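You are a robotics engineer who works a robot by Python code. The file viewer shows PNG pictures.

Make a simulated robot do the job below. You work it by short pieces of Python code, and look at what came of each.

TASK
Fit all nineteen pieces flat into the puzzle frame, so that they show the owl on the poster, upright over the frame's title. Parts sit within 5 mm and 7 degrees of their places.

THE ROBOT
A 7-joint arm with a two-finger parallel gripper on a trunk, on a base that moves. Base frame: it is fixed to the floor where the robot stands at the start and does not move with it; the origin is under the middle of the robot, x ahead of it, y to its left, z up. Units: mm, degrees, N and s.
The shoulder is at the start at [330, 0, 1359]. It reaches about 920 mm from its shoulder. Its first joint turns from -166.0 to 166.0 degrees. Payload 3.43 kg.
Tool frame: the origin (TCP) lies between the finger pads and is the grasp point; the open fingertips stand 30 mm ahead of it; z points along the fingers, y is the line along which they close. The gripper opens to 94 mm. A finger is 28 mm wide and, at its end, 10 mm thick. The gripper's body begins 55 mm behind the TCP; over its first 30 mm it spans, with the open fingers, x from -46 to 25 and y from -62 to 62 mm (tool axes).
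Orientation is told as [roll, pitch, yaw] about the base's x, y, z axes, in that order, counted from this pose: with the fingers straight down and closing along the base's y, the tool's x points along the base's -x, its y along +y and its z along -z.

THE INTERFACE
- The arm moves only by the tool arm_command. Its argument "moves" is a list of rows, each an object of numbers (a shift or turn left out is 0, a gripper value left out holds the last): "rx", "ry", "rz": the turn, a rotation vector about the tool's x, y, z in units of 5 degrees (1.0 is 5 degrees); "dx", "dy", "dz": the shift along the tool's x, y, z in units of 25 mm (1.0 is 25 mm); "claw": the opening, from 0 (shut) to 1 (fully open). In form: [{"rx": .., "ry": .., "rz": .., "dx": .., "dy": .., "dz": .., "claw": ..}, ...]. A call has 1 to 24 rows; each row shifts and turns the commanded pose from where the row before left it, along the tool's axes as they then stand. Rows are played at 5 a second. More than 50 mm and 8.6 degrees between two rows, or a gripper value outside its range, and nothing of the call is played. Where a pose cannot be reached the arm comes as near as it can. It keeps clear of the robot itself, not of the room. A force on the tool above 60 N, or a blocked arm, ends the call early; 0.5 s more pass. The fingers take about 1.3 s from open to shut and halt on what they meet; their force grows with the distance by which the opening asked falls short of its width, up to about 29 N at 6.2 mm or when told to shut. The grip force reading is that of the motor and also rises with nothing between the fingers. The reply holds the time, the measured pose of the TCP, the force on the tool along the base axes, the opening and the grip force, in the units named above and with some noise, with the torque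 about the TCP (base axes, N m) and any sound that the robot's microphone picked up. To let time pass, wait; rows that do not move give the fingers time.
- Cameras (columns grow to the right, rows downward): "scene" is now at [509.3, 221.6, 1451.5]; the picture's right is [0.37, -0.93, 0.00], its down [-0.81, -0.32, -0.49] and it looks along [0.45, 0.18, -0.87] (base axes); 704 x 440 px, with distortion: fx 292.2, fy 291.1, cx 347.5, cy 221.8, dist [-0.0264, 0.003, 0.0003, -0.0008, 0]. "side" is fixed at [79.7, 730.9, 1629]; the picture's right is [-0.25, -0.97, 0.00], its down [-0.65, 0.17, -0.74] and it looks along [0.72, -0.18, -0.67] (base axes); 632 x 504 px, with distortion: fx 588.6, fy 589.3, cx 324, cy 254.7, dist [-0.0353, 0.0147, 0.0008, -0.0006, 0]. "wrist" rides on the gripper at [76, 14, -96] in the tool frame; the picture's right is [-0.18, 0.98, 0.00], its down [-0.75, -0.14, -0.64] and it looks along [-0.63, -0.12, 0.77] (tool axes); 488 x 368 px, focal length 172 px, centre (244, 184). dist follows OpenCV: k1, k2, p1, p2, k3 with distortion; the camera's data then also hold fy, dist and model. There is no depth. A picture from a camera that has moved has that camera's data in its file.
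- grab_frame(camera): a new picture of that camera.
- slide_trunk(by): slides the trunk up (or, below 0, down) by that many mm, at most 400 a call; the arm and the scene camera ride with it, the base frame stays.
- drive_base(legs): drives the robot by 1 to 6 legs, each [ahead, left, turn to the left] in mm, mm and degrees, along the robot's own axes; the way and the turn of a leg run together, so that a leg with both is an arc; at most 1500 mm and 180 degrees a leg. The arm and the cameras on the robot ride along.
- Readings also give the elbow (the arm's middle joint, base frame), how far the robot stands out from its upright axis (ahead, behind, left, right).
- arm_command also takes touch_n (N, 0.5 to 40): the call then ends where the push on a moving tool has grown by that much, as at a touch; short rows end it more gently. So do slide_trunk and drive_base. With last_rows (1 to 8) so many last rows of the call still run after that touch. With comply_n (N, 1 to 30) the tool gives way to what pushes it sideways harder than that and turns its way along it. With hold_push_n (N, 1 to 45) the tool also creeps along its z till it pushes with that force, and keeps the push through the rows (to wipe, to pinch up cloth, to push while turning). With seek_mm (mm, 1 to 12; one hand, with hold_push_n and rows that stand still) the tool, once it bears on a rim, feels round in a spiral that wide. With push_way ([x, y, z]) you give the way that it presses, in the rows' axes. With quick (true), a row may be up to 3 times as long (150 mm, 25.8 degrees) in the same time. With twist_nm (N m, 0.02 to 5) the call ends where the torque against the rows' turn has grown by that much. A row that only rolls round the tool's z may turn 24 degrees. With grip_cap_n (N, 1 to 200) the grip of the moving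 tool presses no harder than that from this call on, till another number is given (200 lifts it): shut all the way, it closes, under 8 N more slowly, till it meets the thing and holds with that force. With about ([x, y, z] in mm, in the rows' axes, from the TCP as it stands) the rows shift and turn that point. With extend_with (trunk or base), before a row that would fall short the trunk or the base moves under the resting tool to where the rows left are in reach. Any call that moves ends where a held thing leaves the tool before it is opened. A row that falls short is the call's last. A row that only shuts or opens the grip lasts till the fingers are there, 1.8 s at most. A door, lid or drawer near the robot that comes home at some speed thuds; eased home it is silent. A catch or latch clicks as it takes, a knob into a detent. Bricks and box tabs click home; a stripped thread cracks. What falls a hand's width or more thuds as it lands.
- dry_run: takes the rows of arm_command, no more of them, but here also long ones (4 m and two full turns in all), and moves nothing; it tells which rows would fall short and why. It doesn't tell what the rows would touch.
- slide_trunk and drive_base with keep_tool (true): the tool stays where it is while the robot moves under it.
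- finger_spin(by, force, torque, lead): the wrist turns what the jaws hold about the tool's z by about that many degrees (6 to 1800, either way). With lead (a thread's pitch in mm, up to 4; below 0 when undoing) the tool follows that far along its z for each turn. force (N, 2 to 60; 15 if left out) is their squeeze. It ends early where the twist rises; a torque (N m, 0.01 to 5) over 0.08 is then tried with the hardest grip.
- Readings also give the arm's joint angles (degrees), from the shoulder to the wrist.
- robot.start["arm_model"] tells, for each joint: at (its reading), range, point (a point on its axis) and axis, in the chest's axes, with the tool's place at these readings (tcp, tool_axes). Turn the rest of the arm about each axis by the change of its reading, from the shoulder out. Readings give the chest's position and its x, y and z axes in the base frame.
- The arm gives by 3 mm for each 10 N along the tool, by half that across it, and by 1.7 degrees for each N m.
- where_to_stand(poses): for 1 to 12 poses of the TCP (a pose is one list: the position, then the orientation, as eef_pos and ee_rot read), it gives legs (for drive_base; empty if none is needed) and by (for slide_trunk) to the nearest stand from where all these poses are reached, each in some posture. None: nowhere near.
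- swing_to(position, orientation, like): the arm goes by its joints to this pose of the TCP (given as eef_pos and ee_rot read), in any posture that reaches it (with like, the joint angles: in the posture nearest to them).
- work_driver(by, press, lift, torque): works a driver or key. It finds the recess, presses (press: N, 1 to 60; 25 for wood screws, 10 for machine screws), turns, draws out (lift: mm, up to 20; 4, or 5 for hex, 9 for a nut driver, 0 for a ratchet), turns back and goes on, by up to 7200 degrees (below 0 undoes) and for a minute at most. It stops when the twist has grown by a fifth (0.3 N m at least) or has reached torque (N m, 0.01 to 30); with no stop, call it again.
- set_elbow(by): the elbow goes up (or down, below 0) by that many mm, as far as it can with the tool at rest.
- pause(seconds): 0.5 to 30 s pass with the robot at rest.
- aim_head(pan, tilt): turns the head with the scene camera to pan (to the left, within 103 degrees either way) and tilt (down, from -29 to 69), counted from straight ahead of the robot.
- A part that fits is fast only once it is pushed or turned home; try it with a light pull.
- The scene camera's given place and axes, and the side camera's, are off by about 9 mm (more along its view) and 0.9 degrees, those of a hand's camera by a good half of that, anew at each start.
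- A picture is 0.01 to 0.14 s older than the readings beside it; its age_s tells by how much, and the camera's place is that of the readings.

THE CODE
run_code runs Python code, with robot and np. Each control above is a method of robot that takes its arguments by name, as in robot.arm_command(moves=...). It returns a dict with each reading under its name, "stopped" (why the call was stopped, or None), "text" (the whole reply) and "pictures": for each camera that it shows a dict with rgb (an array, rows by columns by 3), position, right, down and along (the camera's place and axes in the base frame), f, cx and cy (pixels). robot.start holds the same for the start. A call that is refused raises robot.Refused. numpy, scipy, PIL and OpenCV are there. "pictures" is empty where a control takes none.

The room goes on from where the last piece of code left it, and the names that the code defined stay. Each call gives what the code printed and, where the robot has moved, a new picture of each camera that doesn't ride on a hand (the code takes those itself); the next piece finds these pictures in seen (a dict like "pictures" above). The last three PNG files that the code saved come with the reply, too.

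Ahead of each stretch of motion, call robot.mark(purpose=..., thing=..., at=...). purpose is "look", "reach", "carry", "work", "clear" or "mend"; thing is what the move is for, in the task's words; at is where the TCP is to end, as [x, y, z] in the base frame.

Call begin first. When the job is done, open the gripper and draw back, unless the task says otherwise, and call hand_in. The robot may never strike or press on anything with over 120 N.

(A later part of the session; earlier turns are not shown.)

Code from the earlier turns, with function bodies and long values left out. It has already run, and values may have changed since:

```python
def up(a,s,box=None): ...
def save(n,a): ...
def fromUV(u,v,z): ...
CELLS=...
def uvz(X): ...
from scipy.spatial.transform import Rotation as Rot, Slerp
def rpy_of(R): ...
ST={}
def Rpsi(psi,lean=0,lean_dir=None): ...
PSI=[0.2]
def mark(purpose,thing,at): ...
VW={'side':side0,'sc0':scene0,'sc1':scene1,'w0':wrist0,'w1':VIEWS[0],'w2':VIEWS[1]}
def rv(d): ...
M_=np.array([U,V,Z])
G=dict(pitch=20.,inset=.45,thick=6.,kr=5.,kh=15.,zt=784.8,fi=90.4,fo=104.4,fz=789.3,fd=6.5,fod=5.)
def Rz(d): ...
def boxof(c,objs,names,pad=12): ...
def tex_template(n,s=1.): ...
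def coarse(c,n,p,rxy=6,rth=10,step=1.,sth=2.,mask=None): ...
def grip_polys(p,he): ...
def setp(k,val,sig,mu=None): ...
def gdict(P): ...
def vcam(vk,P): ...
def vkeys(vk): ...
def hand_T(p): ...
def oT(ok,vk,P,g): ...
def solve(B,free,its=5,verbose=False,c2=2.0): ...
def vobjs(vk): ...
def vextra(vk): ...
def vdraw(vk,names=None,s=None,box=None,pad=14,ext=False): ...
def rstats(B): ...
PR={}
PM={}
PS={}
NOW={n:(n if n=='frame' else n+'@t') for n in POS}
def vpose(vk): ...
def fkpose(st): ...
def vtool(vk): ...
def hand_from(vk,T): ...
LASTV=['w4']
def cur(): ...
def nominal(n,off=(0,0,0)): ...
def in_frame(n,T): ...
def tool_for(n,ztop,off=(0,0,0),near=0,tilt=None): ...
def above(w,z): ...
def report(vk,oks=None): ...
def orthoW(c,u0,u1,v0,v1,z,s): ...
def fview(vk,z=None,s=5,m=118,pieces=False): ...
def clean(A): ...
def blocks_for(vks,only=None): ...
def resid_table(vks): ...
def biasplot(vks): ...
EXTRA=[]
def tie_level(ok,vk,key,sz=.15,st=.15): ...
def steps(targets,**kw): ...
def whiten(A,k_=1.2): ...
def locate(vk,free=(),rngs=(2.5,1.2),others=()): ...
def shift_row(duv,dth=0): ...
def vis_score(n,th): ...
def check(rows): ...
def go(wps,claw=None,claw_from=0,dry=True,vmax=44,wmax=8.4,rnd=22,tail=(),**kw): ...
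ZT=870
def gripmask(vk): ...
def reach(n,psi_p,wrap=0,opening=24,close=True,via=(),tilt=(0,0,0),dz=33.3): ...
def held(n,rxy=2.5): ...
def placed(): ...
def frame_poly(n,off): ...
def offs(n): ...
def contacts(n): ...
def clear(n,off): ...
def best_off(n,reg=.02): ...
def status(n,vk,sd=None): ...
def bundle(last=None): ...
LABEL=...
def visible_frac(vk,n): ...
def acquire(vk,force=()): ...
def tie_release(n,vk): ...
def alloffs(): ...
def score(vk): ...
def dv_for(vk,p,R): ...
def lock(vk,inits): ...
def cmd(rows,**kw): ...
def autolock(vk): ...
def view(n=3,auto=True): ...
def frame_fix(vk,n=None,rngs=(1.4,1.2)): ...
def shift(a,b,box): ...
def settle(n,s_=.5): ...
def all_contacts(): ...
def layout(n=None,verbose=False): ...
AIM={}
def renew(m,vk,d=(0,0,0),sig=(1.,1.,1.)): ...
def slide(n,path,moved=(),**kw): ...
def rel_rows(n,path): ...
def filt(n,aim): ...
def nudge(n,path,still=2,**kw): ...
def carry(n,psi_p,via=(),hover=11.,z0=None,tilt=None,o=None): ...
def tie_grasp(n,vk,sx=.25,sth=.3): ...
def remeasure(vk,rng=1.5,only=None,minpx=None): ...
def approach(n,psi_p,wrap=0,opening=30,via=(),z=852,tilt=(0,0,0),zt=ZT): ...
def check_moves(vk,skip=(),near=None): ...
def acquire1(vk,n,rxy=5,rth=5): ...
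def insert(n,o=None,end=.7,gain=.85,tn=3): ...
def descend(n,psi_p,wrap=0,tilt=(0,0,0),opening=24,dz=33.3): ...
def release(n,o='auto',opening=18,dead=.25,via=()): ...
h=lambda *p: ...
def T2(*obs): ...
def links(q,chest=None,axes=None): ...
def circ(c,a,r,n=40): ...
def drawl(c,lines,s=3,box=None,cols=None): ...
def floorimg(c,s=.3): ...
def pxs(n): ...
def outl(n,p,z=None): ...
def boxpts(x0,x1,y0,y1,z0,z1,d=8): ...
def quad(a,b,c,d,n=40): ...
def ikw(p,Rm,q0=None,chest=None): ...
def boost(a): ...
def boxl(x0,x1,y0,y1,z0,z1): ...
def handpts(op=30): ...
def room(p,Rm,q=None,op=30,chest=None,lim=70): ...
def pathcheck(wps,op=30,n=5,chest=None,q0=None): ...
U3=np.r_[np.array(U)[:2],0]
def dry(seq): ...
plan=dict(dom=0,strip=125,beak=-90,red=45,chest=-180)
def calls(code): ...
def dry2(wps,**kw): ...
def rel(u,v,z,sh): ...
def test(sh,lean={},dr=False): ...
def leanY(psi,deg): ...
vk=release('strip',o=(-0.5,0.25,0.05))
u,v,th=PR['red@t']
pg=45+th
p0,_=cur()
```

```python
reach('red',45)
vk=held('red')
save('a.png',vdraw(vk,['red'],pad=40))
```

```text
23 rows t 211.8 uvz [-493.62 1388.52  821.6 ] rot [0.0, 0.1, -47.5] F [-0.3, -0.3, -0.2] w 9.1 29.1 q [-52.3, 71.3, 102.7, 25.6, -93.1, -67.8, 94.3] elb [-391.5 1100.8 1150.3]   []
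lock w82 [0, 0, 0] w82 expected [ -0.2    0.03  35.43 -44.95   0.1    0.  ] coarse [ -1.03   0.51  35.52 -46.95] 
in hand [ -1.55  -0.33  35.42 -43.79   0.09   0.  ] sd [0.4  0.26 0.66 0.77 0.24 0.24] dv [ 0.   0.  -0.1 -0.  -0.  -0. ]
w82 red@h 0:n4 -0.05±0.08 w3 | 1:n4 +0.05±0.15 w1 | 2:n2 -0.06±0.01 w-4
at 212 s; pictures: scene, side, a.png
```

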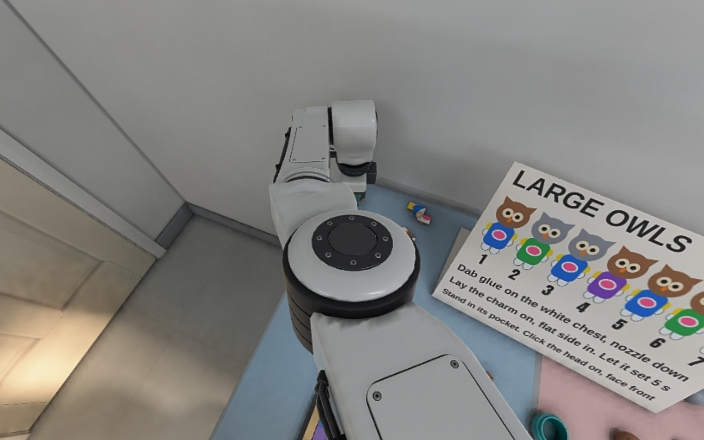

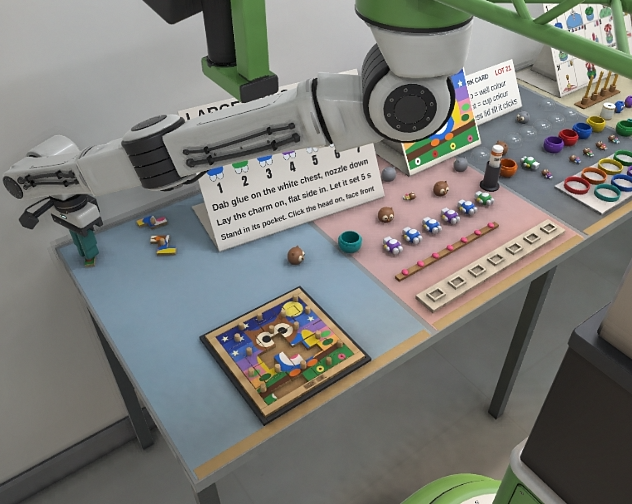

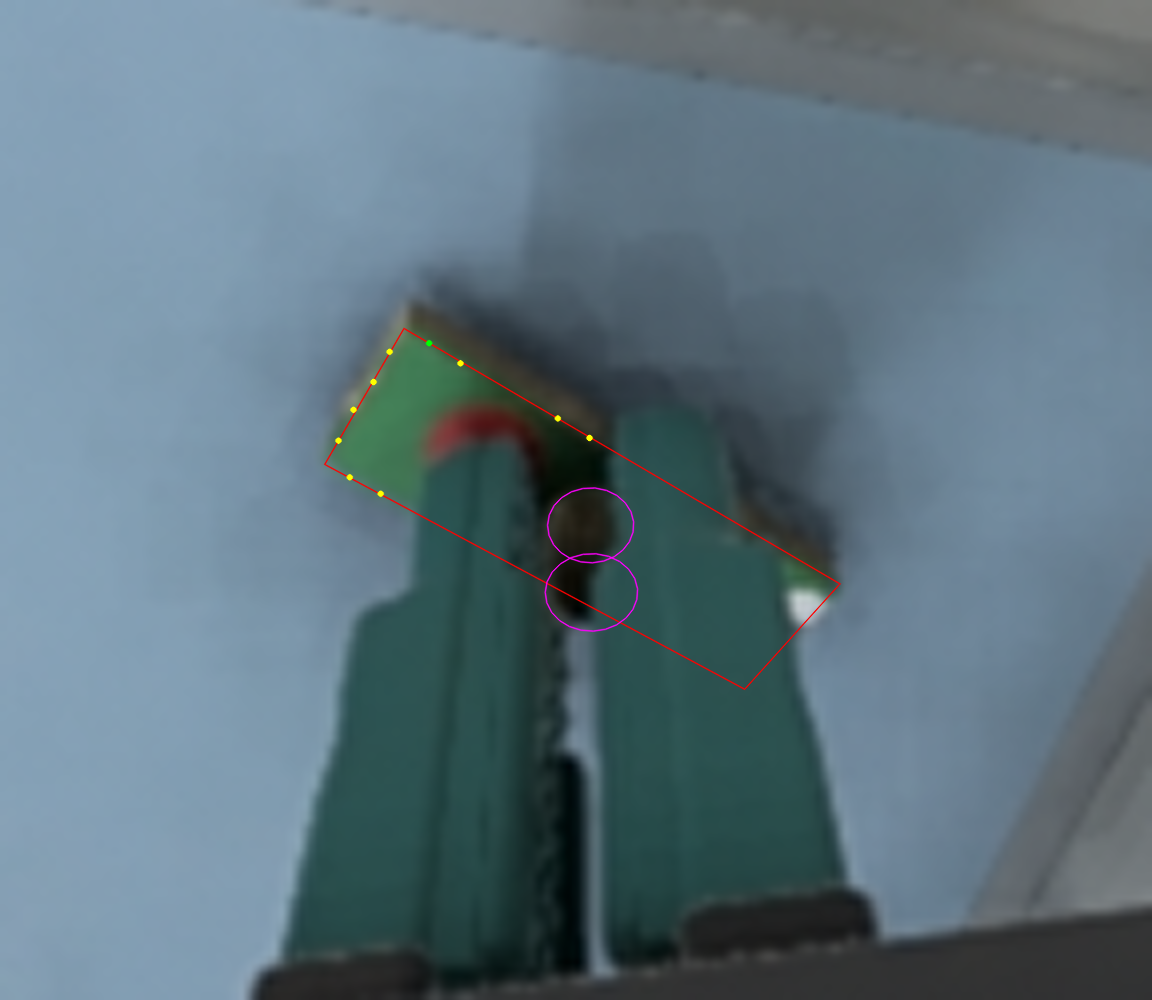

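```python
print({n:PR[n+'@h'].round(2).tolist() for n in CELLS if n+'@h' in PR})
print(PM['red@h'],PS['red@h'],[e[2] for e in EXTRA if len(e)>2 and vk in e[2]])
PM['red@h'][1]=-.2; PS['red@h'][1]=.1; PM['red@h'][3]=-44.95; PS['red@h'][3]=.4; PM['red@h'][0]=-.2; PS['red@h'][0]=1.1
for rng in(1.5,1.2):
    remeasure(vk,rng,only=['red@h']); sd=solve(blocks_for([vk]),['red@h','dv:'+vk],its=5)
print(PR['red@h'],sd); report(vk,['red@h'])
save('a.png',vdraw(vk,['red'],pad=10))
```

```text
{'red': [-1.55, -0.33, 35.42, -43.79, 0.09, 0.0], 'branch': [-1.45, -0.3, 33.3, -75.18, 0.08, 0.23], 'feet': [-0.1, -0.18, 32.93, 0.48, -0.27, 0.02], 'flow': [0.16, -0.44, 33.31, -30.28, -0.13, -0.12], 'leaf': [-0.06, -0.08, 32.31, 30.2, -0.12, 0.03], 'T': [0.28, -0.2, 33.89, -29.98, -0.06, 0.15], 'strip': [-0.27, -0.18, 33.3, -75.05, 0.45, -0.2], 'U': [1.08, -0.09, 33.36, -120.44, 0.13, -0.01], 'starL': [0.62, -0.27, 31.8, 0.53, 0.01, 0.12], 'stars': [0.96, -0.24, 33.0, 45.32, -0.15, -0.04], 'dom': [0.06, -0.19, 33.49, -4.87, 0.0, -0.11], 'L': [1.26, -0.22, 32.12, -0.87, 0.07, 0.13], 'eyeL': [-0.07, -0.19, 33.12, -44.86, -0.28, 0.29], 'eyeR': [0.84, -0.3, 32.87, 59.6, 0.28, 0.04], 'moon': [-0.07, -0.34, 34.14, 20.23, -0.13, -0.06], 'sq': [0.56, -0.16, 33.48, 59.63, -0.14, 0.29], 'P': [0.04, -0.26, 33.49, -20.56, -6.05, -0.08]}
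[ -0.2   -0.25  35.53 -44.95   0.1    0.  ] [2.   0.35 1.5  2.5  0.5  0.5 ] [('w82', 'red@h', 'tie')]
[ -1.33  -0.22  34.19 -44.75  -0.01  -0.01] {'red@h': array([0.45, 0.1 , 0.85, 0.37, 0.49, 0.49]), 'dv:w82': array([0.8 , 0.8 , 0.8 , 0.13, 0.13, 0.13])}
w82 red@h 0:n4 -0.10±0.13 w3 | 1:n4 +0.11±0.16 w1 | 2:n2 -0.13±0.04 w-4
at 212 s; pictures: a.png
```

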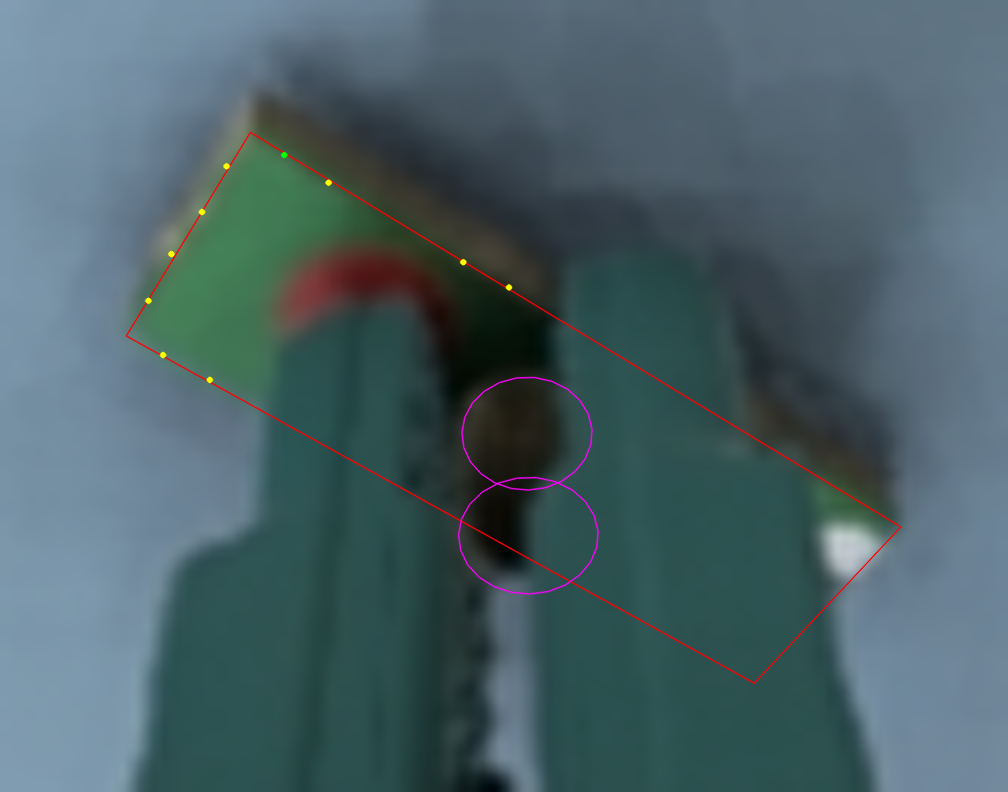

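```python
_carry=carry
def carry(n,psi_p,via=(),hover=12.,z0=None,tilt=None,o=None,still=2):
    o=best_off(n) if o is None else np.array(o,float); AIM[n]=o
    tg=tool_for(n,G['zf']+hover,o,psi_p,tilt); mark('carry','puzzle piece: '+LABEL[n],tool_for(n,G['zf'],(0,0,0),psi_p,tilt)[0]); p0,_=cur()
    print('aim',o,clear(n,o))
    go(([(np.r_[p0[:2],ZT],PSI[0])] if z0 is None else z0)+list(via)+[above(tg,ZT),tg],tail=[dict(dx=0.)]*still)
    vk=view(6); check_moves(vk); sd=frame_fix(vk,n); status(n,vk); return vk
vk=carry('red',45)
save('a.png',vdraw(vk))
```

```text
aim [ 0.17  0.14 -0.04] {'branch': np.float64(1.01), 'frame': np.float64(1.04), 'feet': np.float64(0.88)}
20 rows t 215.9 uvz [-333.33  857.53  836.5 ] rot [-0.2, -0.1, 66.4] F [1.3, -0.7, 1.0] w 9.1 29.2 q [-143.2, 85.7, 136.1, 132.8, -51.9, -61.3, -46.4] elb [-373.4  580.3 1215.7]   []
lock w83 [105, 107, 105]    this view: T [ 0.01 -0.14 -0.03] ±0.62 n10; feet [ 0.07  0.19 -0.36] ±0.54 n9; eyeL [-0.01 -0.28  0.17] ±0.70 n7; P [-0.17 -0.17 -0.1 ] ±0.71 n7
w83 red off [  2.18   1.19   0.36 799.7 ] clear {'branch': np.float64(0.16), 'frame': np.float64(1.93), 'feet': np.float64(-0.65)} tool [-0.25 -0.07 66.53] dv [ 0.35  1.21 -1.33 -0.05 -0.04  0.13] sd 
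   hand [ -1.99  -0.26  35.48 -44.62   0.07  -0.01]
at 216 s; pictures: scene, side, a.png
```

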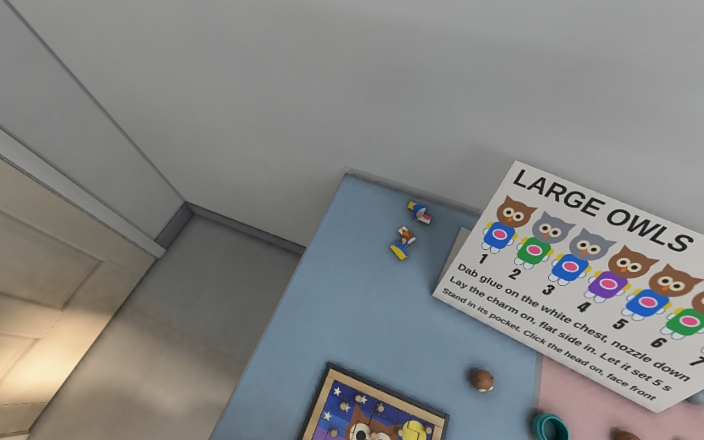

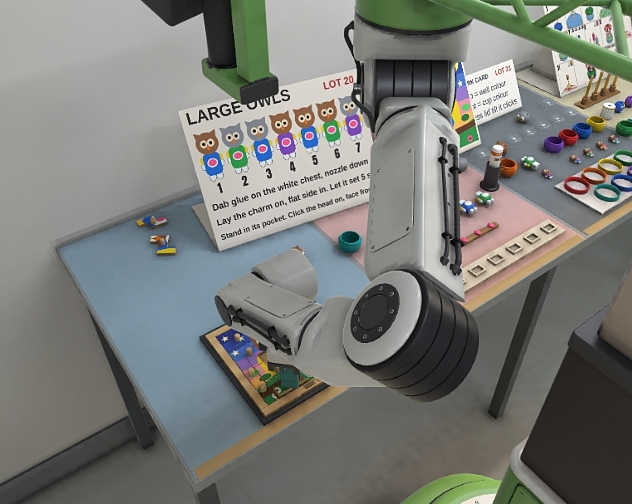

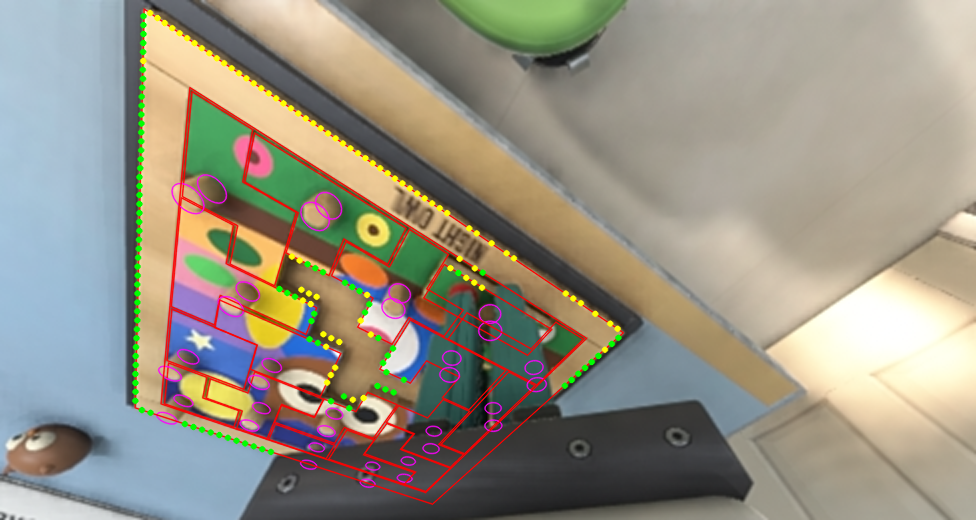

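```python
print(PR['red@h'],PM['red@h'],PS['red@h']); report(vk,['red@h']); report('w82',['red@h'])
save('a.png',vdraw(vk,['red'],pad=18))
save('b.png',up(VW[vk]['rgb'],12,(195,110,295,190)))
```

```text
[ -1.99  -0.26  35.48 -44.62   0.07  -0.01] [ -0.2   -0.2   35.53 -44.95   0.1    0.  ] [1.1 0.1 1.5 0.4 0.5 0.5]
w83 red@h 0:n5 -0.04±0.08 w3
w82 red@h 0:n4 -0.12±0.11 w3 | 1:n4 +0.41±0.16 w1 | 2:n2 +0.04±0.04 w-4
(vk, n=None, rngs=(2.5, 1.5, 1.2))
at 216 s; pictures: a.png, b.png
```

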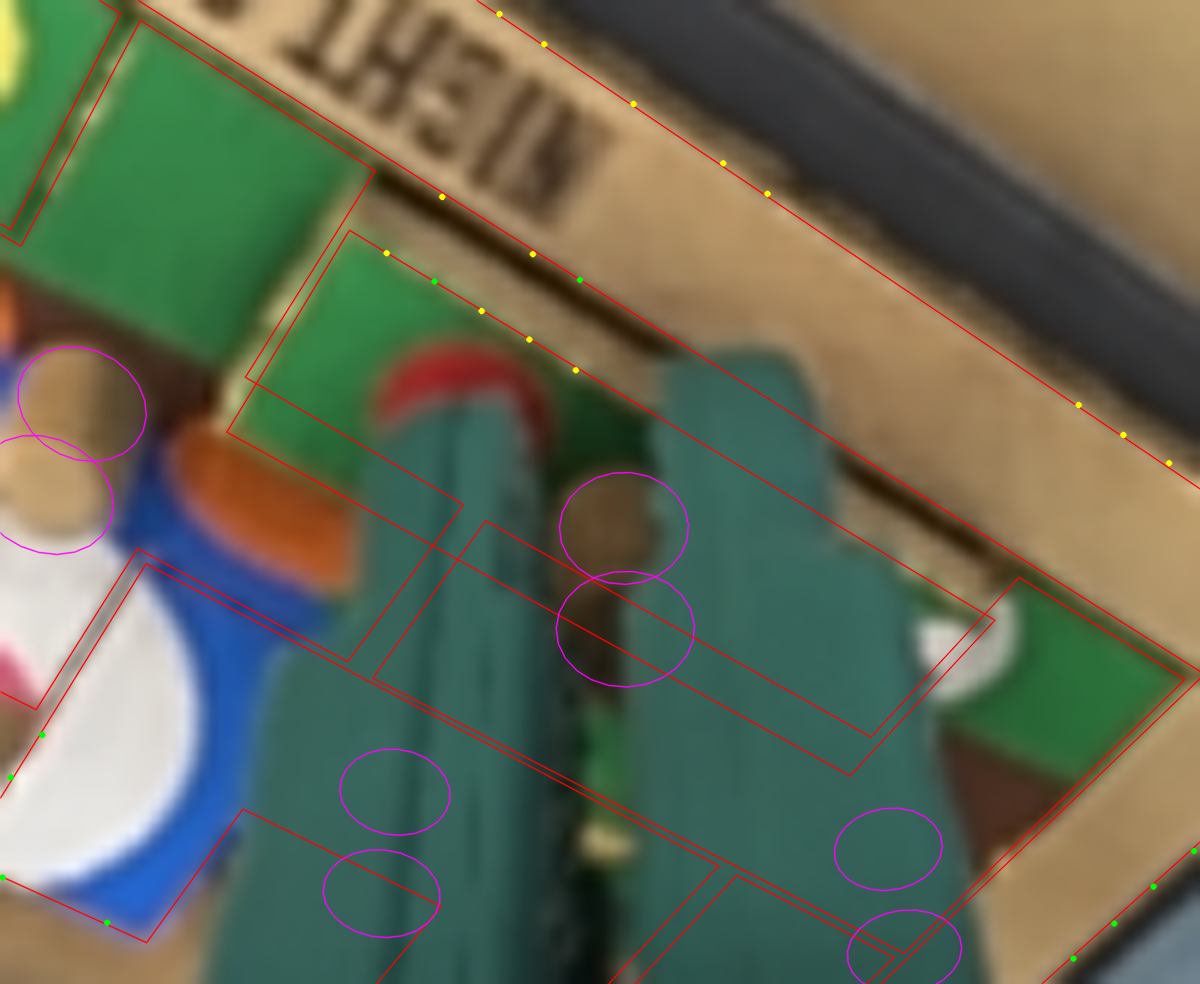

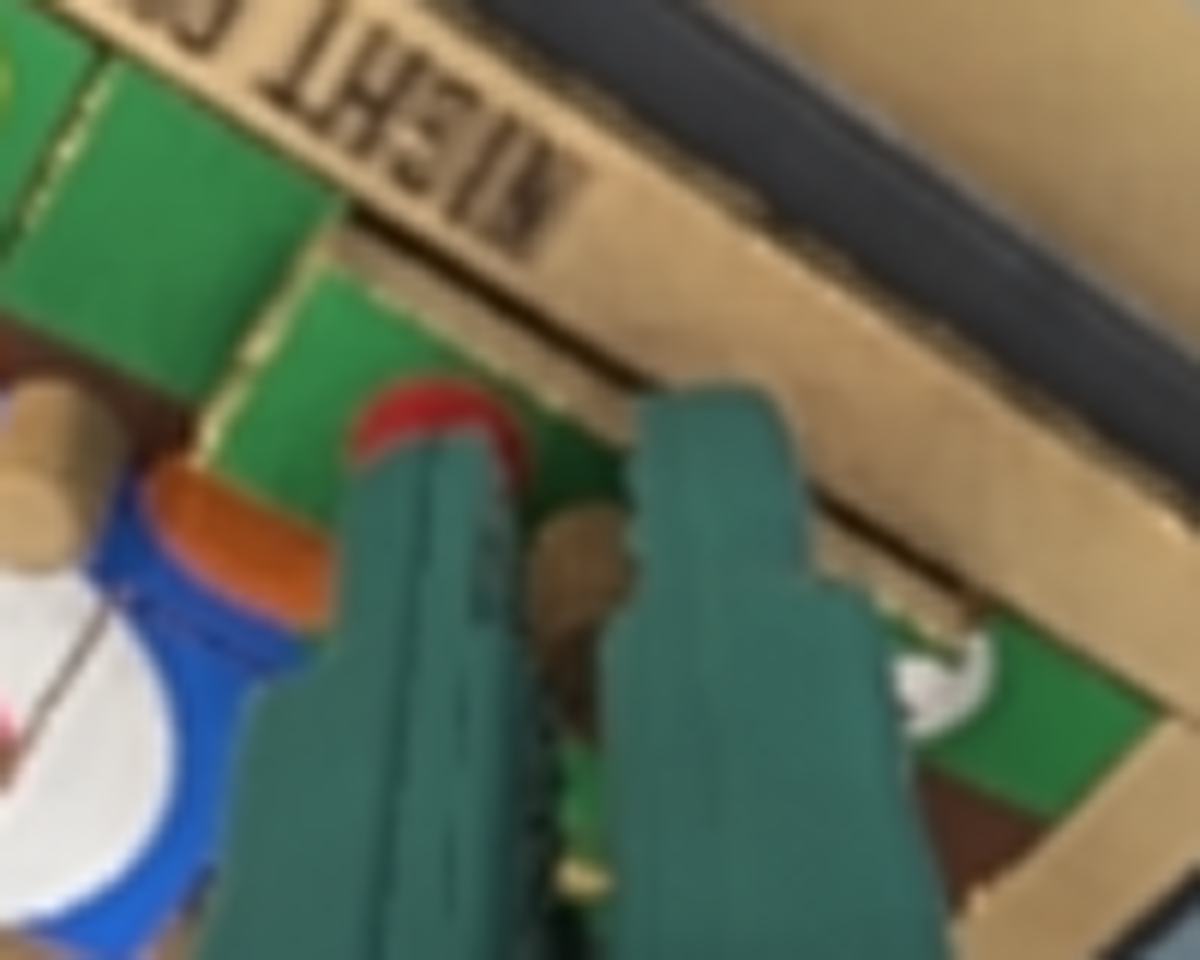

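```python
r=insert('red',o=(0.1,0.15,-0.05),gain=.9)
save('a.png',vdraw(LASTV[0],['red'],pad=18))
```

```text
aim [ 0.1   0.15 -0.05] {'branch': np.float64(0.99), 'frame': np.float64(1.04), 'feet': np.float64(0.87)}
t 217.9 uvz [-337.32  856.42  828.7 ] rot [-0.1, -0.1, 66.1] F [0.3, -0.2, 0.3] w 9.1 28.7 q [-142.9, 85.1, 136.7, 131.4, -51.5, -60.6, -45.5] elb [-377.9  581.  1213.9]   []
lock w84 [108, 108, 108]    this view: T [ 0.06 -0.23 -0.06] ±0.61 n11; feet [ 0.12  0.26 -0.29] ±0.51 n9; P [-0.05 -0.13  0.08] ±0.69 n7
w84 red off [ -0.07   0.4   -0.16 792.16] clear {'branch': np.float64(0.69), 'frame': np.float64(1.24), 'feet': np.float64(0.68)} tool [-0.22 -0.07 66.01] dv [ 1.29 -0.27 -1.06 -0.07 -0.1  -0.09] sd 
   hand [ -1.99  -0.26  35.48 -44.62   0.07  -0.01]
   cmd [-1.88 -0.93 -0.41 -7.86] err [-0.38  0.15 -0.11  0.32] dq [ 0.3 -0.6  0.6 -1.4  0.4  0.7  0.9]
at 218 s; pictures: scene, side, a.png
```

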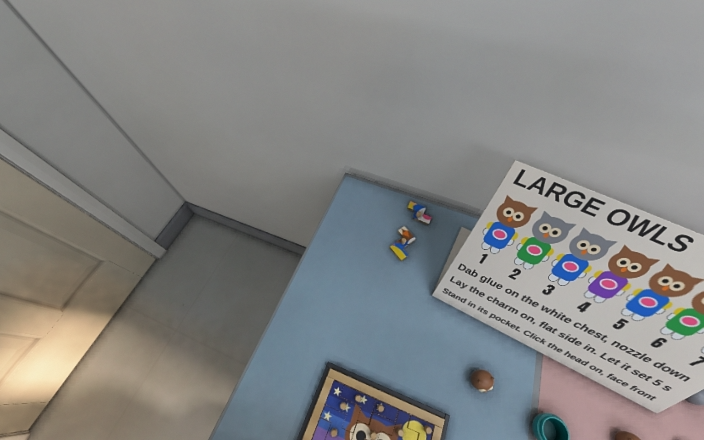

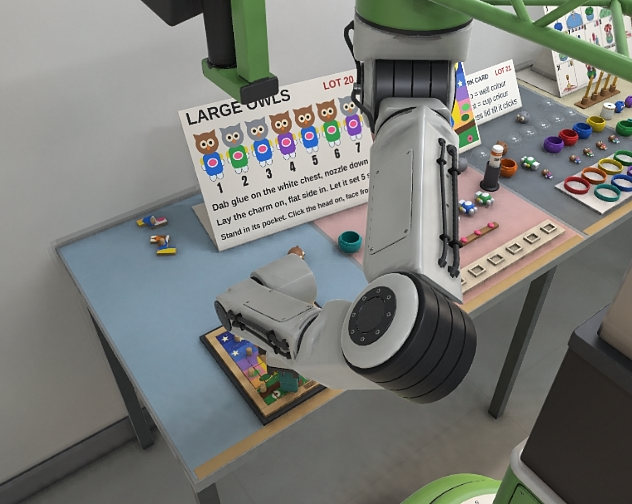

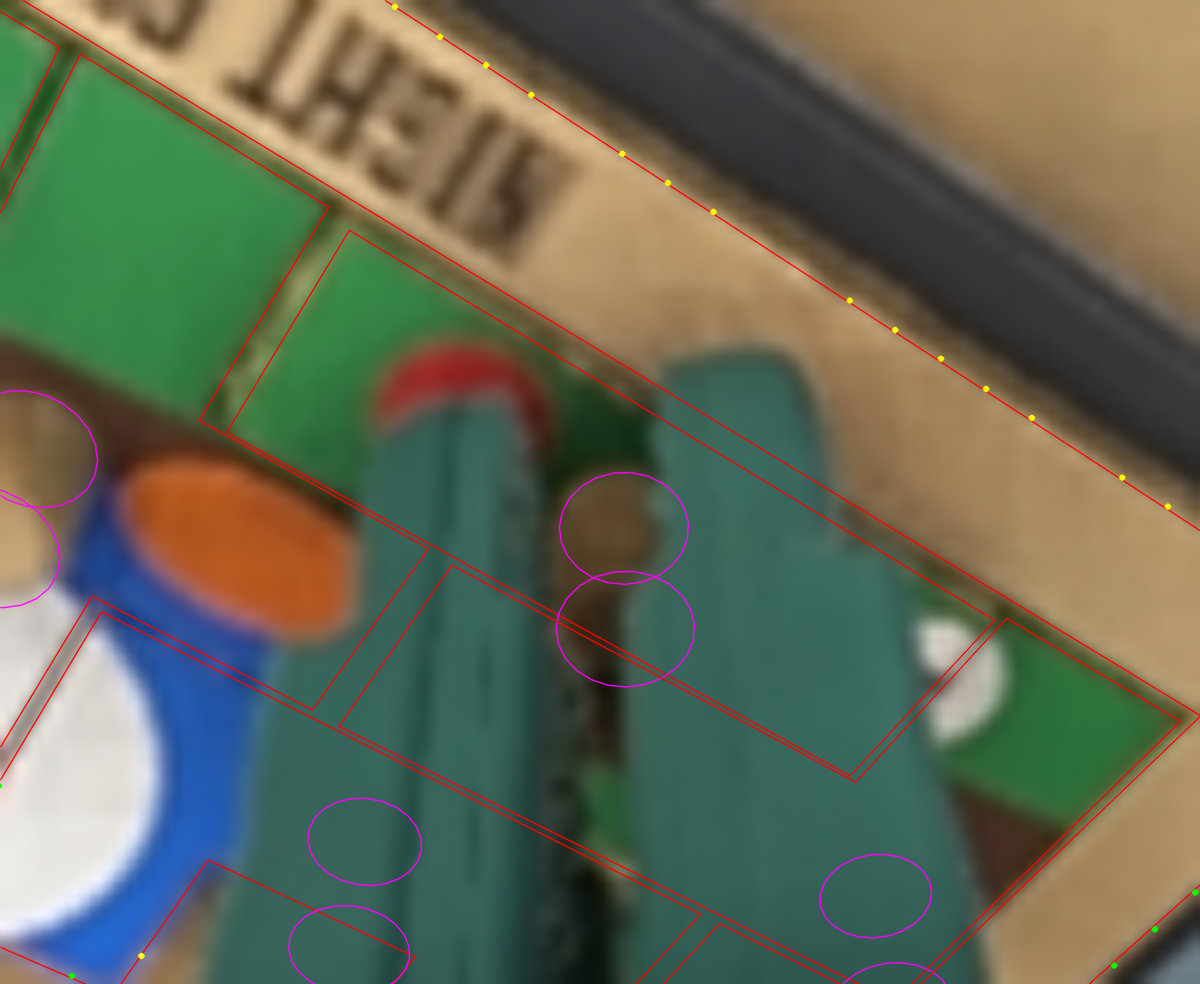

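```python
vk=release('red',o=(0.15,-0.1,0))
save('a.png',fview(vk))
u,v,th=PR['chest@t']; pg=-180+th; tlC=leanY(pg,-5); RC=rv(tlC)@Rpsi(pg); tgC=fromUV(u,v,G['zt']+4.0)-RC[:,2]*30; p0,_=cur(); print(uvz(tgC),uvz(-RC[:,2]*235))
wpsC=[(np.r_[p0[:2],870],PSI[0]),(fromUV(-355,1230,872),pg,tlC),(tgC-RC[:,2]*50,pg,tlC),(tgC-RC[:,2]*30,pg,tlC)]
qq=pathcheck(wpsC+[(tgC,pg,tlC)],n=4)
```

```text
t 219.0 uvz [-336.86  856.77  826.1 ] rot [-0.2, -0.2, 66.1] F [-0.6, -0.8, 0.0] w 18.3 0.0 q [-143.0, 85.0, 136.9, 131.2, -51.4, -60.3, -45.4] elb [-376.8  583.4 1211.8]   []
lock w85 [109, 109, 109]    this view: T [ 0.1  -0.23 -0.14] ±0.62 n10; feet [-0.03  0.22 -0.27] ±0.53 n9; eyeL [-0.02 -0.31 -0.01] ±0.64 n8; P [ 0.   -0.18  0.1 ] ±0.70 n10
w85 red off [  0.04   0.12  -0.09 791.14] clear {'branch': np.float64(1.0), 'frame': np.float64(1.0), 'feet': np.float64(0.92)} tool [-0.3  -0.2  66.08] dv [ 0.51 -0.24 -0.16 -0.04 -0.09 -0.02] sd 
   by hand pose [  0.04   0.13  -0.09 790.47] aimed (0.15, -0.1, 0)
{'red': [0.04, 0.12, -0.09], 'strip': [-0.08, -0.05, 0.12], 'dom': [-1.11, 0.58, -0.15], 'eyeR': [-1.21, 0.12, -0.13], 'T': [0.68, -0.92, 0.09], 'feet': [0.97, -0.03, -0.59], 'eyeL': [-0.26, -0.17, 0.32], 'moon': [-0.55, -0.16, -0.0], 'leaf': [0.42, -0.51, 0.15], 'stars': [-0.59, -0.4, -0.23], 'flow': [0.9, 0.2, -0.06], 'branch': [-0.4, 0.16, 0.46], 'U': [0.97, -0.07, -0.1], 'starL': [-0.06, -0.11, -0.07], 'sq': [0.26, -0.59, 0.06], 'L': [-1.72, -0.08, 0.37], 'P': [1.2, 0.4, 0.83]}
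[-341.2 1406.7  820. ] [ -1.7 -20.4 234.1]
[-341.  950.  870.] 32 [-127   84  126  133  -59  -68  -46] 0.0 {}
[-346. 1044.  871.] 20 [-111   80  120  125  -63  -70  -41] 0.0 {}
[-350. 1137.  872.] 8 [-97  79 114 114 -68 -70 -30] 0.0 {}
[-355. 1230.  872.] -5 [-84  78 110 100 -73 -68 -16] 0.0 {'big': (70, 'fingers')}
[-352. 1273.  871.] -5 [-78  77 107  92 -74 -69 -14] 0.0 {'big': (57, 'body')}
[-348. 1316.  871.] -5 [-72  76 105  84 -76 -69 -12] 0.0 {'big': (49, 'body')}
[-345. 1359.  870.] -5 [-65  76 103  75 -78 -69  -8] 0.0 {'big': (49, 'body')}
[-342. 1402.  870.] -5 [-58  75 100  64 -80 -69  -4] 0.0 {'wall': (30, 'body'), 'big': (53, 'body')}
[-342. 1403.  865.] -5 [-58  74 101  64 -80 -69  -4] 0.0 {'wall': (30, 'body'), 'big': (53, 'body')}
[-342. 1403.  860.] -5 [-58  74 101  63 -80 -69  -4] 0.0 {'wall': (29, 'body'), 'big': (54, 'body')}
[-342. 1404.  855.] -5 [-57  74 101  62 -80 -68  -3] 0.0 {'wall': (29, 'body'), 'big': (55, 'body')}
[-341. 1404.  850.] -5 [-57  73 101  62 -80 -68  -3] 0.0 {'wall': (29, 'body'), 'big': (55, 'wrist')}
[-341. 1405.  842.] -5 [-57  72 101  60 -79 -67  -2] 0.0 {'wall': (28, 'body'), 'big': (55, 'wrist')}
[-341. 1405.  835.] -5 [-56  72 101  59 -79 -67  -2] 0.0 {'wall': (27, 'body'), 'big': (55, 'wrist')}
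[-341. 1406.  827.] -5 [-56  71 101  58 -79 -66  -1] 0.0 {'wall': (27, 'body'), 'big': (55, 'wrist')}
[-341. 1407.  820.] -5 [-55  70 101  57 -79 -65  -1] 0.0 {'wall': (26, 'body'), 'big': (56, 'wrist')}
at 219 s; pictures: scene, side, a.png
```

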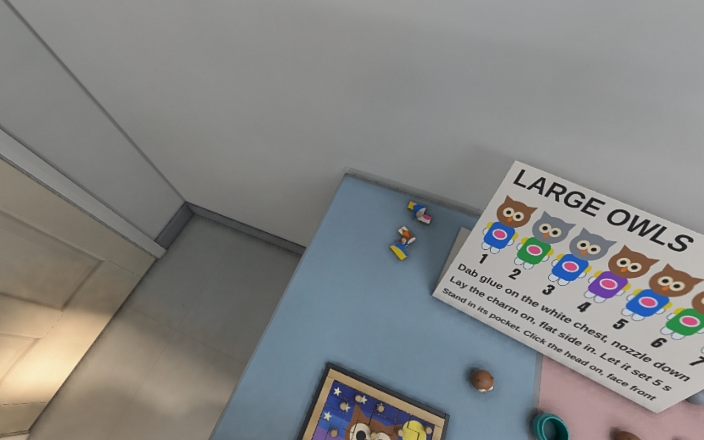

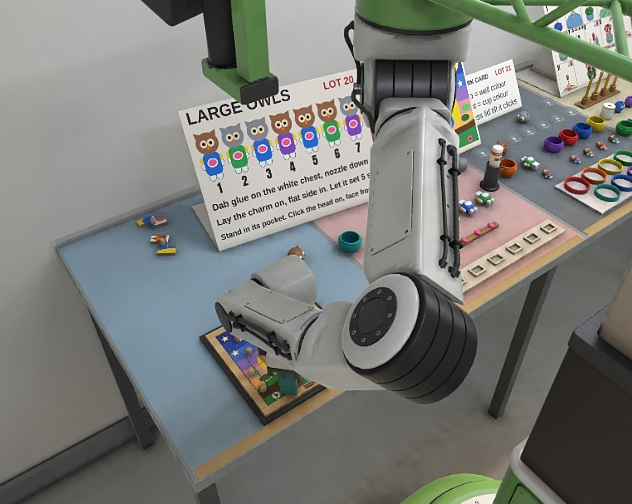

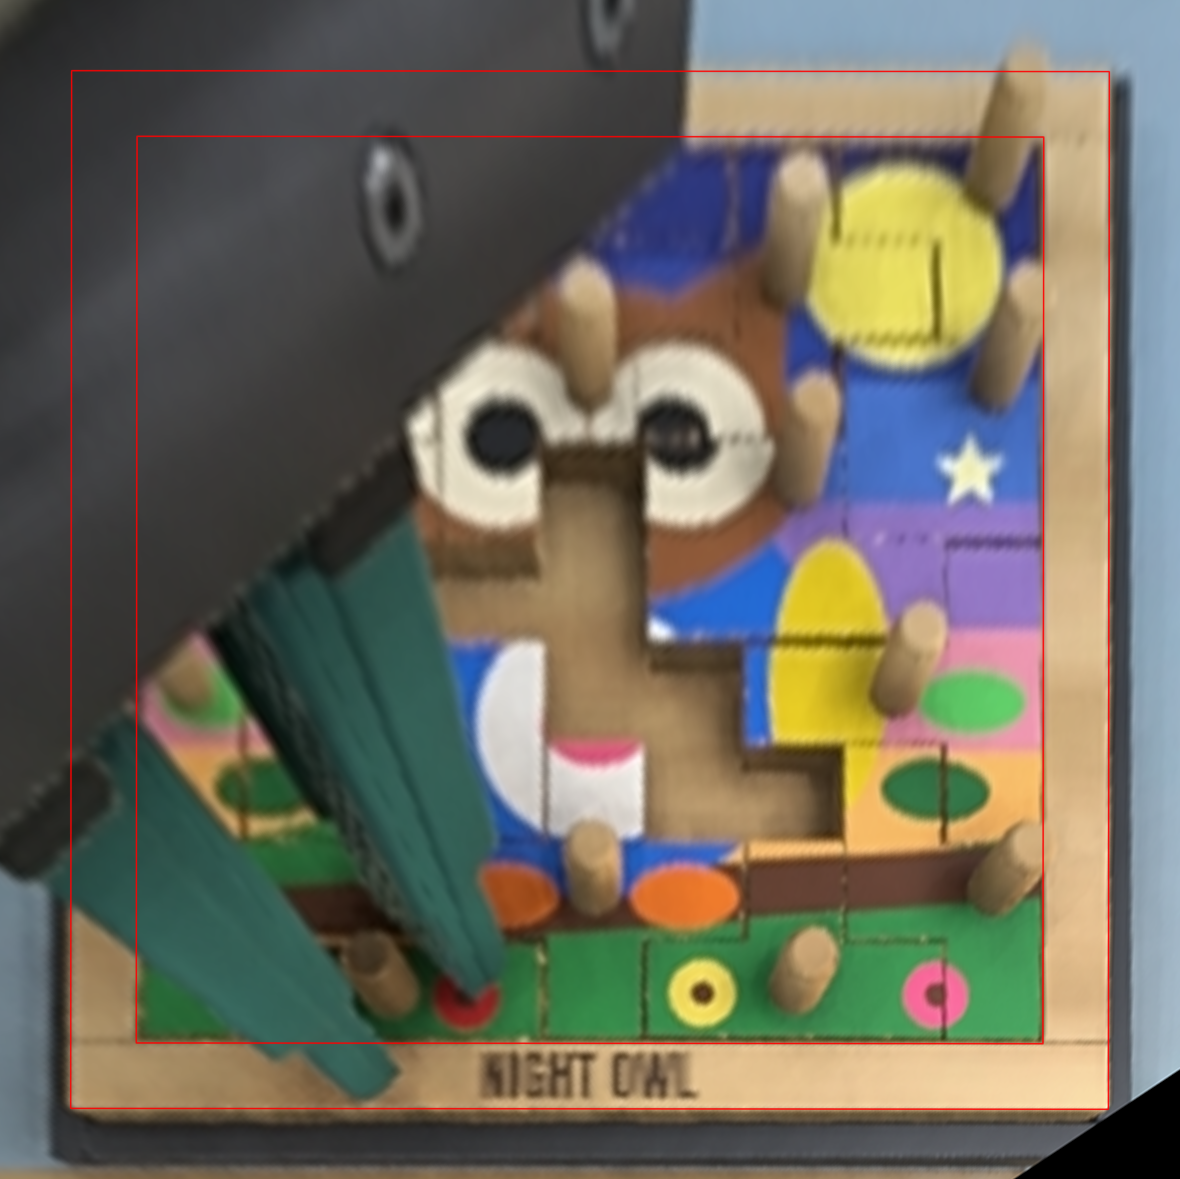

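```python
f=nominal('chest'); tpC=Rz(-th)@tlC
d_=dry2(wpsC+[(fromUV(-355,1230,872),pg,tlC),(fromUV(f[0],f[1],870),-180,tpC+U3*8),(fromUV(f[0],f[1],826),-180,tpC+U3*8),(fromUV(f[0],f[1],824),-180,tpC)])['text']; print(d_)
assert 'every row' in d_
mark('reach','puzzle piece: '+LABEL['chest'],tgC)
r=go(wpsC,claw=24/94,claw_from=3,vmax=42,tail=[dict(dx=0.)])
vk=view(8,False); VW[vk]['skip']=[o for o in NOW.values() if o not in('chest@t','beak@t')]
acquire1(vk,'chest',rxy=4,rth=4)
save('a.png',vdraw(vk,['chest','beak']))
```

```text
every row is in reach
18 rows t 223.1 uvz [-343.46 1404.57  848.8 ] rot [-0.4, -4.9, 17.3] F [-0.7, 0.3, 0.0] w 24.2 0.1 q [-57.4, 72.7, 100.2, 61.3, -79.3, -68.2, -2.8] elb [-406.3 1079.8 1154.6]   []
acquired chest 44.890180000130535 [-340.36 1409.63  176.06] {'chest@t': array([0.84, 0.89, 0.39]), 'dv:w86': array([0.8 , 0.8 , 0.66, 0.13, 0.13, 0.13])} 25
w86 chest@t 0:n1 +0.14±0.00 w-4 | 1:n2 -0.05±0.05 w-1 | 2:n2 +0.07±0.10 w-4 | 5:n2 +0.29±0.06 w0 | 6:n8 +0.01±0.12 w4 | 6b:n8 +0.12±0.09 w4 | 7:n2 +0.10±0.05 w-2
at 223 s; pictures: scene, side, a.png
```

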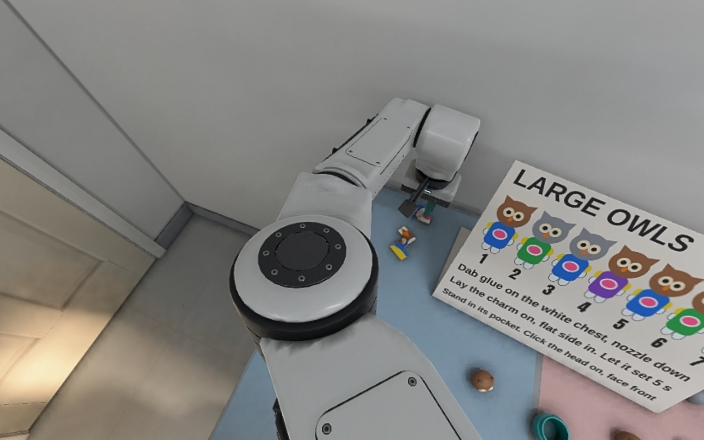

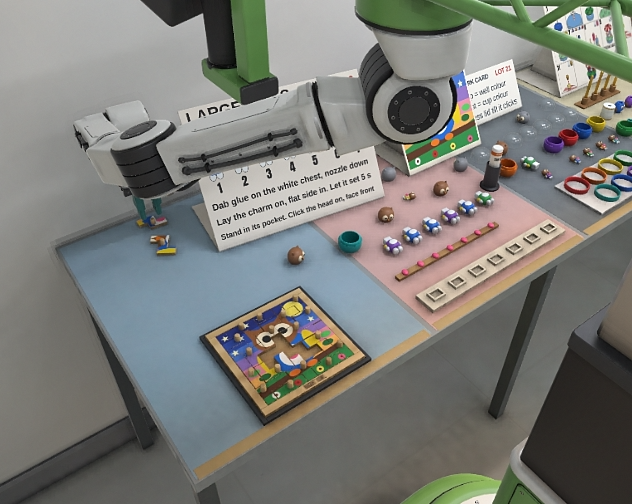

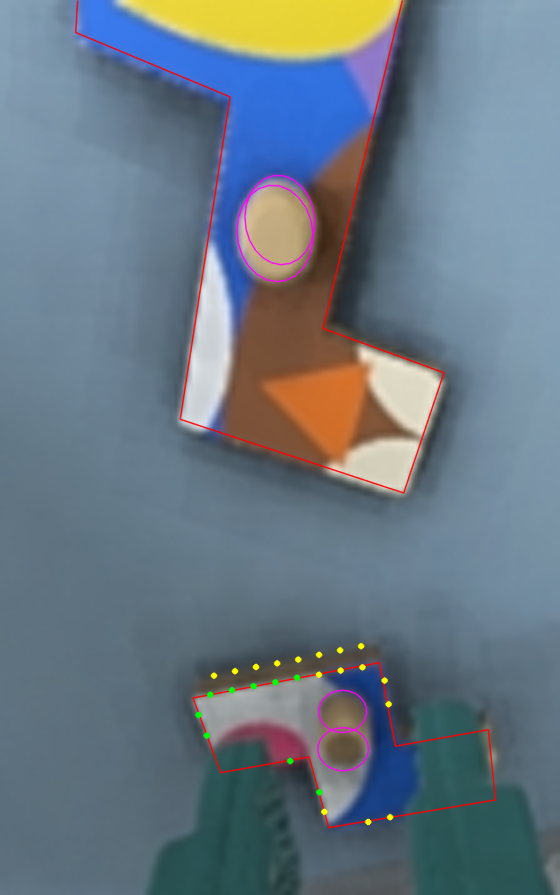

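```python
for rng in(2.5,1.5,1.2):
    remeasure(vk,rng,only=['beak@t','chest@t']); oldv=[k for k in VW if k[0]=='w' and k!=vk]
    sd=solve(blocks_for([vk],only=['beak@t','chest@t'])+blocks_for(oldv,only=['beak@t']),['beak@t','chest@t','dv:'+vk],its=4)
print(PR['beak@t'],PR['chest@t'],PR['dv:'+vk],sd); report(vk,['beak@t','chest@t'])
th=PR['chest@t'][2]; tlC=leanY(-180+th,-5)
r=descend('chest',-180,tilt=tlC,opening=24,dz=33.9)
vk=held('chest')
save('a.png',vdraw(vk,['chest','beak']))
```

```text
[-353.24 1330.3    57.44] [-340.59 1408.81  176.02] [-0.42 -0.13 -1.37  0.01 -0.   -0.02] {'beak@t': array([0.07, 0.08, 0.1 ]), 'chest@t': array([0.22, 0.23, 0.37]), 'dv:w86': array([0.17, 0.2 , 0.34, 0.13, 0.12, 0.1 ])}
w86 chest@t 0:n1 +0.09±0.00 w-4 | 1:n2 -0.00±0.02 w-1 | 2:n2 -0.00±0.07 w-4 | 5:n2 +0.17±0.04 w0 | 6:n8 -0.02±0.12 w4 | 6b:n8 +0.08±0.08 w4 | 7:n2 +0.04±0.05 w-2
w86 beak@t 1:n7 -0.00±0.06 w-1 | 2:n13 +0.06±0.34 w-1 | 3:n8 +0.03±0.15 w-3 | 4:n5 +0.08±0.09 w-2 | 5:n5 +0.05±0.09 w2 | 6:n12 +0.08±0.31 w-0
4 rows t 224.6 uvz [-340.99 1404.56  820.  ] rot [0.4, -5.0, 17.2] F [0.0, -0.2, -0.5] w 8.9 29.4 q [-55.9, 70.2, 100.5, 58.1, -77.4, -66.0, -2.0] elb [-399.4 1085.3 1138.3]   []
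lock w87 [36, 36, 35] w87 expected [   0.09   -0.64   33.66 -179.55   -5.02   -0.4 ] coarse [   0.55   -0.79   33.67 -178.54] 
in hand [   0.3    -0.19   33.63 -179.88   -5.04   -0.4 ] sd [0.22 0.13 0.27 0.31 0.23 0.24] dv [ 1.25  0.73 -0.39  0.01 -0.02 -0.03]
w87 chest@h 2:n1 +0.03±0.00 w-5 | 3:n3 +0.01±0.10 w-1 | 4:n1 +0.17±0.00 w5 | 6:n4 -0.22±0.24 w5 | 7:n2 +0.06±0.04 w-3
at 225 s; pictures: scene, side, a.png
```

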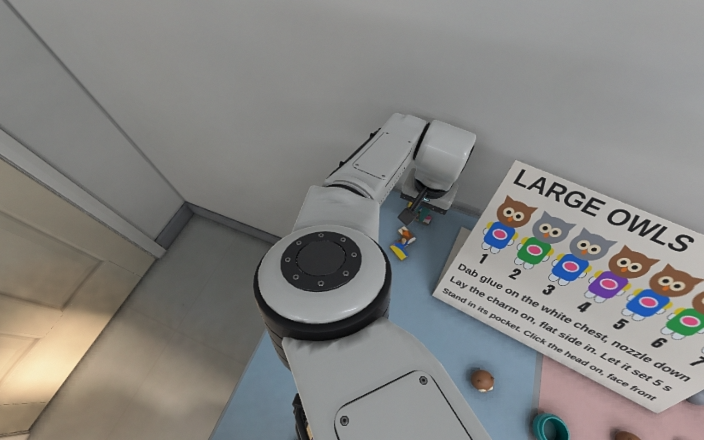

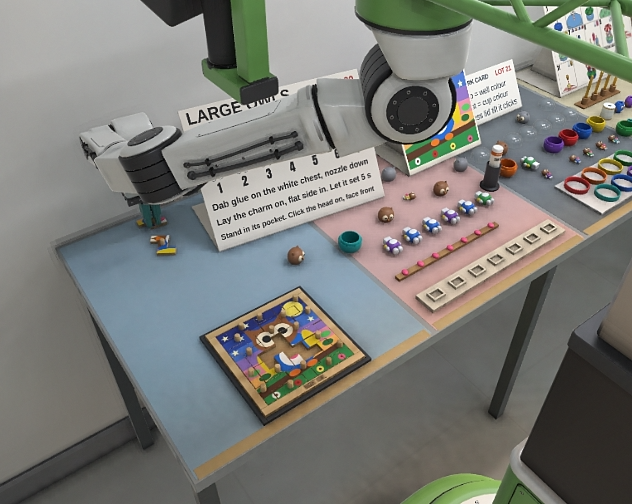

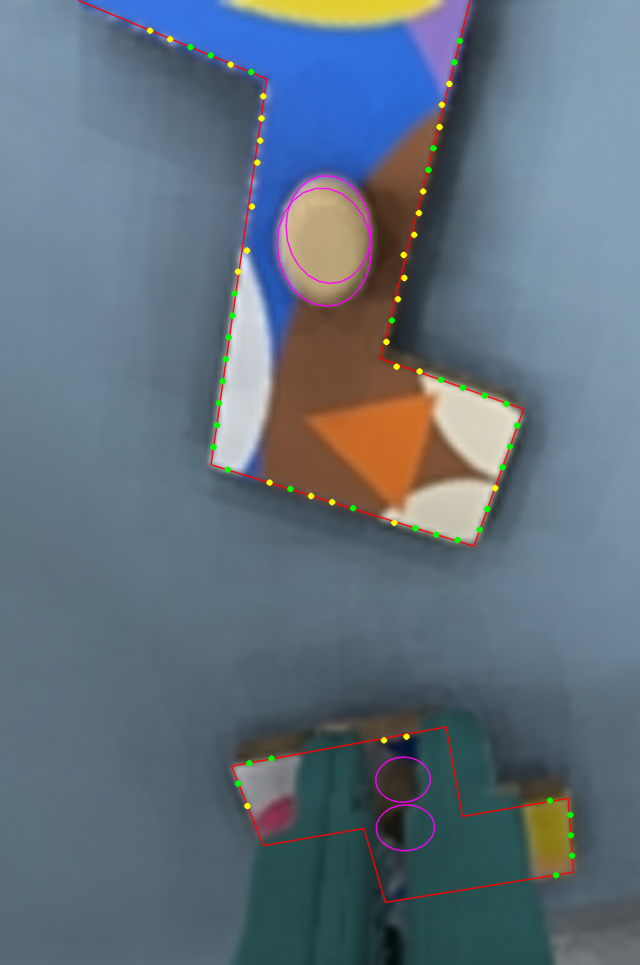

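```python
tie_grasp('chest',vk)
def Rx_(a): return Rot.from_euler('x',a,degrees=True).as_matrix()
SPIV=np.array([0,-29.54,-7.7])
def ppose(n,o,dip,al,s=SPIV):
    u,v,th=nominal(n,o); Rp=Rz(th)@Rx_(al); edge=np.array([u,v,G['zf']-dip])+Rz(th)@np.r_[s[:2],0]; return Rp,edge-Rp@s
def pstate(n,vk,s=SPIV):
    Rp,t=oT(NOW[n],vk,PR,G); th=np.degrees(np.arctan2(Rp[1,0],Rp[0,0])); edge=t+Rp@s; k=edge-Rz(th)@np.r_[s[:2],0]
    e=in_frame(n,(Rz(th),k)); return dict(o=np.round(e[:3],2),dip=round(G['zf']-edge[2],2),al=round(np.degrees(np.arcsin(Rp[2,1])),2),roll=round(np.degrees(np.arcsin(Rp[2,0])),2))
def tool_pose(n,T,near):
    Rh,t=hand_T(PR[NOW[n]]); R=M_.T@T[0]@Rh.T; p=M_.T@T[1]-R@t; psi=rpy_of(R)[2]-21.6; psi+=360*np.round((near-psi)/360)
    return p,psi,np.degrees(Rot.from_matrix(R@Rpsi(psi).T).as_rotvec())
tg=tool_pose('chest',ppose('chest',(0.72,0.9,0),-4.5,8),-180); print(uvz(tg[0]),tg[1:],uvz(rv(tg[2])@Rpsi(tg[1])[:,2]*-235))
p0,Rc=cur(); pg=PSI[0]
wps=[(p0-Rc[:,2]*48,pg,tlC),(fromUV(-350,1345,872),pg-12,tlC),(np.r_[tg[0][:2],872],tg[1],tg[2]),tg]
poses,_,_=plan(wps,44,8.4,rnd=22); q=np.array(ST['joint angles'],float); worst={}
for p_,Rm in poses:
    q,_=ikw(p_,Rm,q)
    for k,v in room(p_,Rm,q,10).items(): worst[k]=min(worst.get(k,(99,)),v)
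print(len(poses),worst,np.round(q)); assert min(v[0] for v in worst.values())>18
mark('carry','puzzle piece: '+LABEL['chest'],tool_for('chest',G['zf'],(0,0,0),-180,True)[0])
go(wps,tail=[dict(dx=0.)]*2)
vk=view(8); check_moves(vk); frame_fix(vk,'chest'); status('chest',vk); print(pstate('chest',vk)); alloffs()
save('a.png',vdraw(vk)); save('b.png',vdraw(vk,['chest'],pad=25))
```

```text
[-276.9  916.3  840.9] (np.float64(-180.1829871286902), array([ 0.72, -2.9 , -0.01])) [ -1.6 -12.1 234.7]
26 {'wall': (28, 'body'), 'big': (40, 'body')} [-108.   92.  147.  141.  -39.  -54.  131.]
28 rows t 230.9 uvz [-273.02  915.6   844.8 ] rot [0.5, 3.1, -158.3] F [-1.2, 0.0, 0.2] w 8.9 29.1 q [-114.2, 90.1, 143.9, 142.1, -40.7, -57.5, 137.6] elb [-483.5  727.8 1241.7]   []
lock w88 [138, 137, 139]    this view: eyeL [ 0.14 -0.11  0.01] ±0.40 n11; U [ 0.17 -0.03  0.14] ±0.47 n17; starL [ 0.3  -0.08 -0.1 ] ±0.57 n7; P [-0.11  0.04 -0.02] ±0.51 n8
w88 chest off [  4.35  -0.65   0.49 809.86] clear {'U': np.float64(4.16), 'feet': np.float64(-0.04), 'T': np.float64(-2.81), 'P': np.float64(1.63), 'leaf': np.float64(-3.28), 'flow': np.float64(0.16)} tool [   0.43    3.12 -158.28] dv [ 0.35  0.42 -1.33  0.07  0.    0.03] sd 
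   hand [   0.23   -0.23   33.67 -179.69   -5.05   -0.38]
{'o': array([4.35, 0.74, 0.49]), 'dip': np.float64(-6.9), 'al': np.float64(8.17), 'roll': np.float64(0.1)}
{'red': [0.04, 0.12, -0.09], 'strip': [-0.08, -0.05, 0.12], 'dom': [-1.11, 0.58, -0.15], 'eyeR': [-1.21, 0.12, -0.13], 'T': [0.68, -0.92, 0.09], 'feet': [0.97, -0.03, -0.59], 'eyeL': [-0.26, -0.17, 0.32], 'moon': [-0.55, -0.16, -0.0], 'leaf': [0.42, -0.51, 0.15], 'stars': [-0.59, -0.4, -0.23], 'flow': [0.9, 0.2, -0.06], 'branch': [-0.4, 0.16, 0.46], 'U': [0.97, -0.08, -0.1], 'starL': [-0.06, -0.11, -0.07], 'sq': [0.26, -0.59, 0.06], 'L': [-1.72, -0.08, 0.37], 'P': [1.17, 0.4, 0.83]}
at 231 s; pictures: scene, side, a.png, b.png
```

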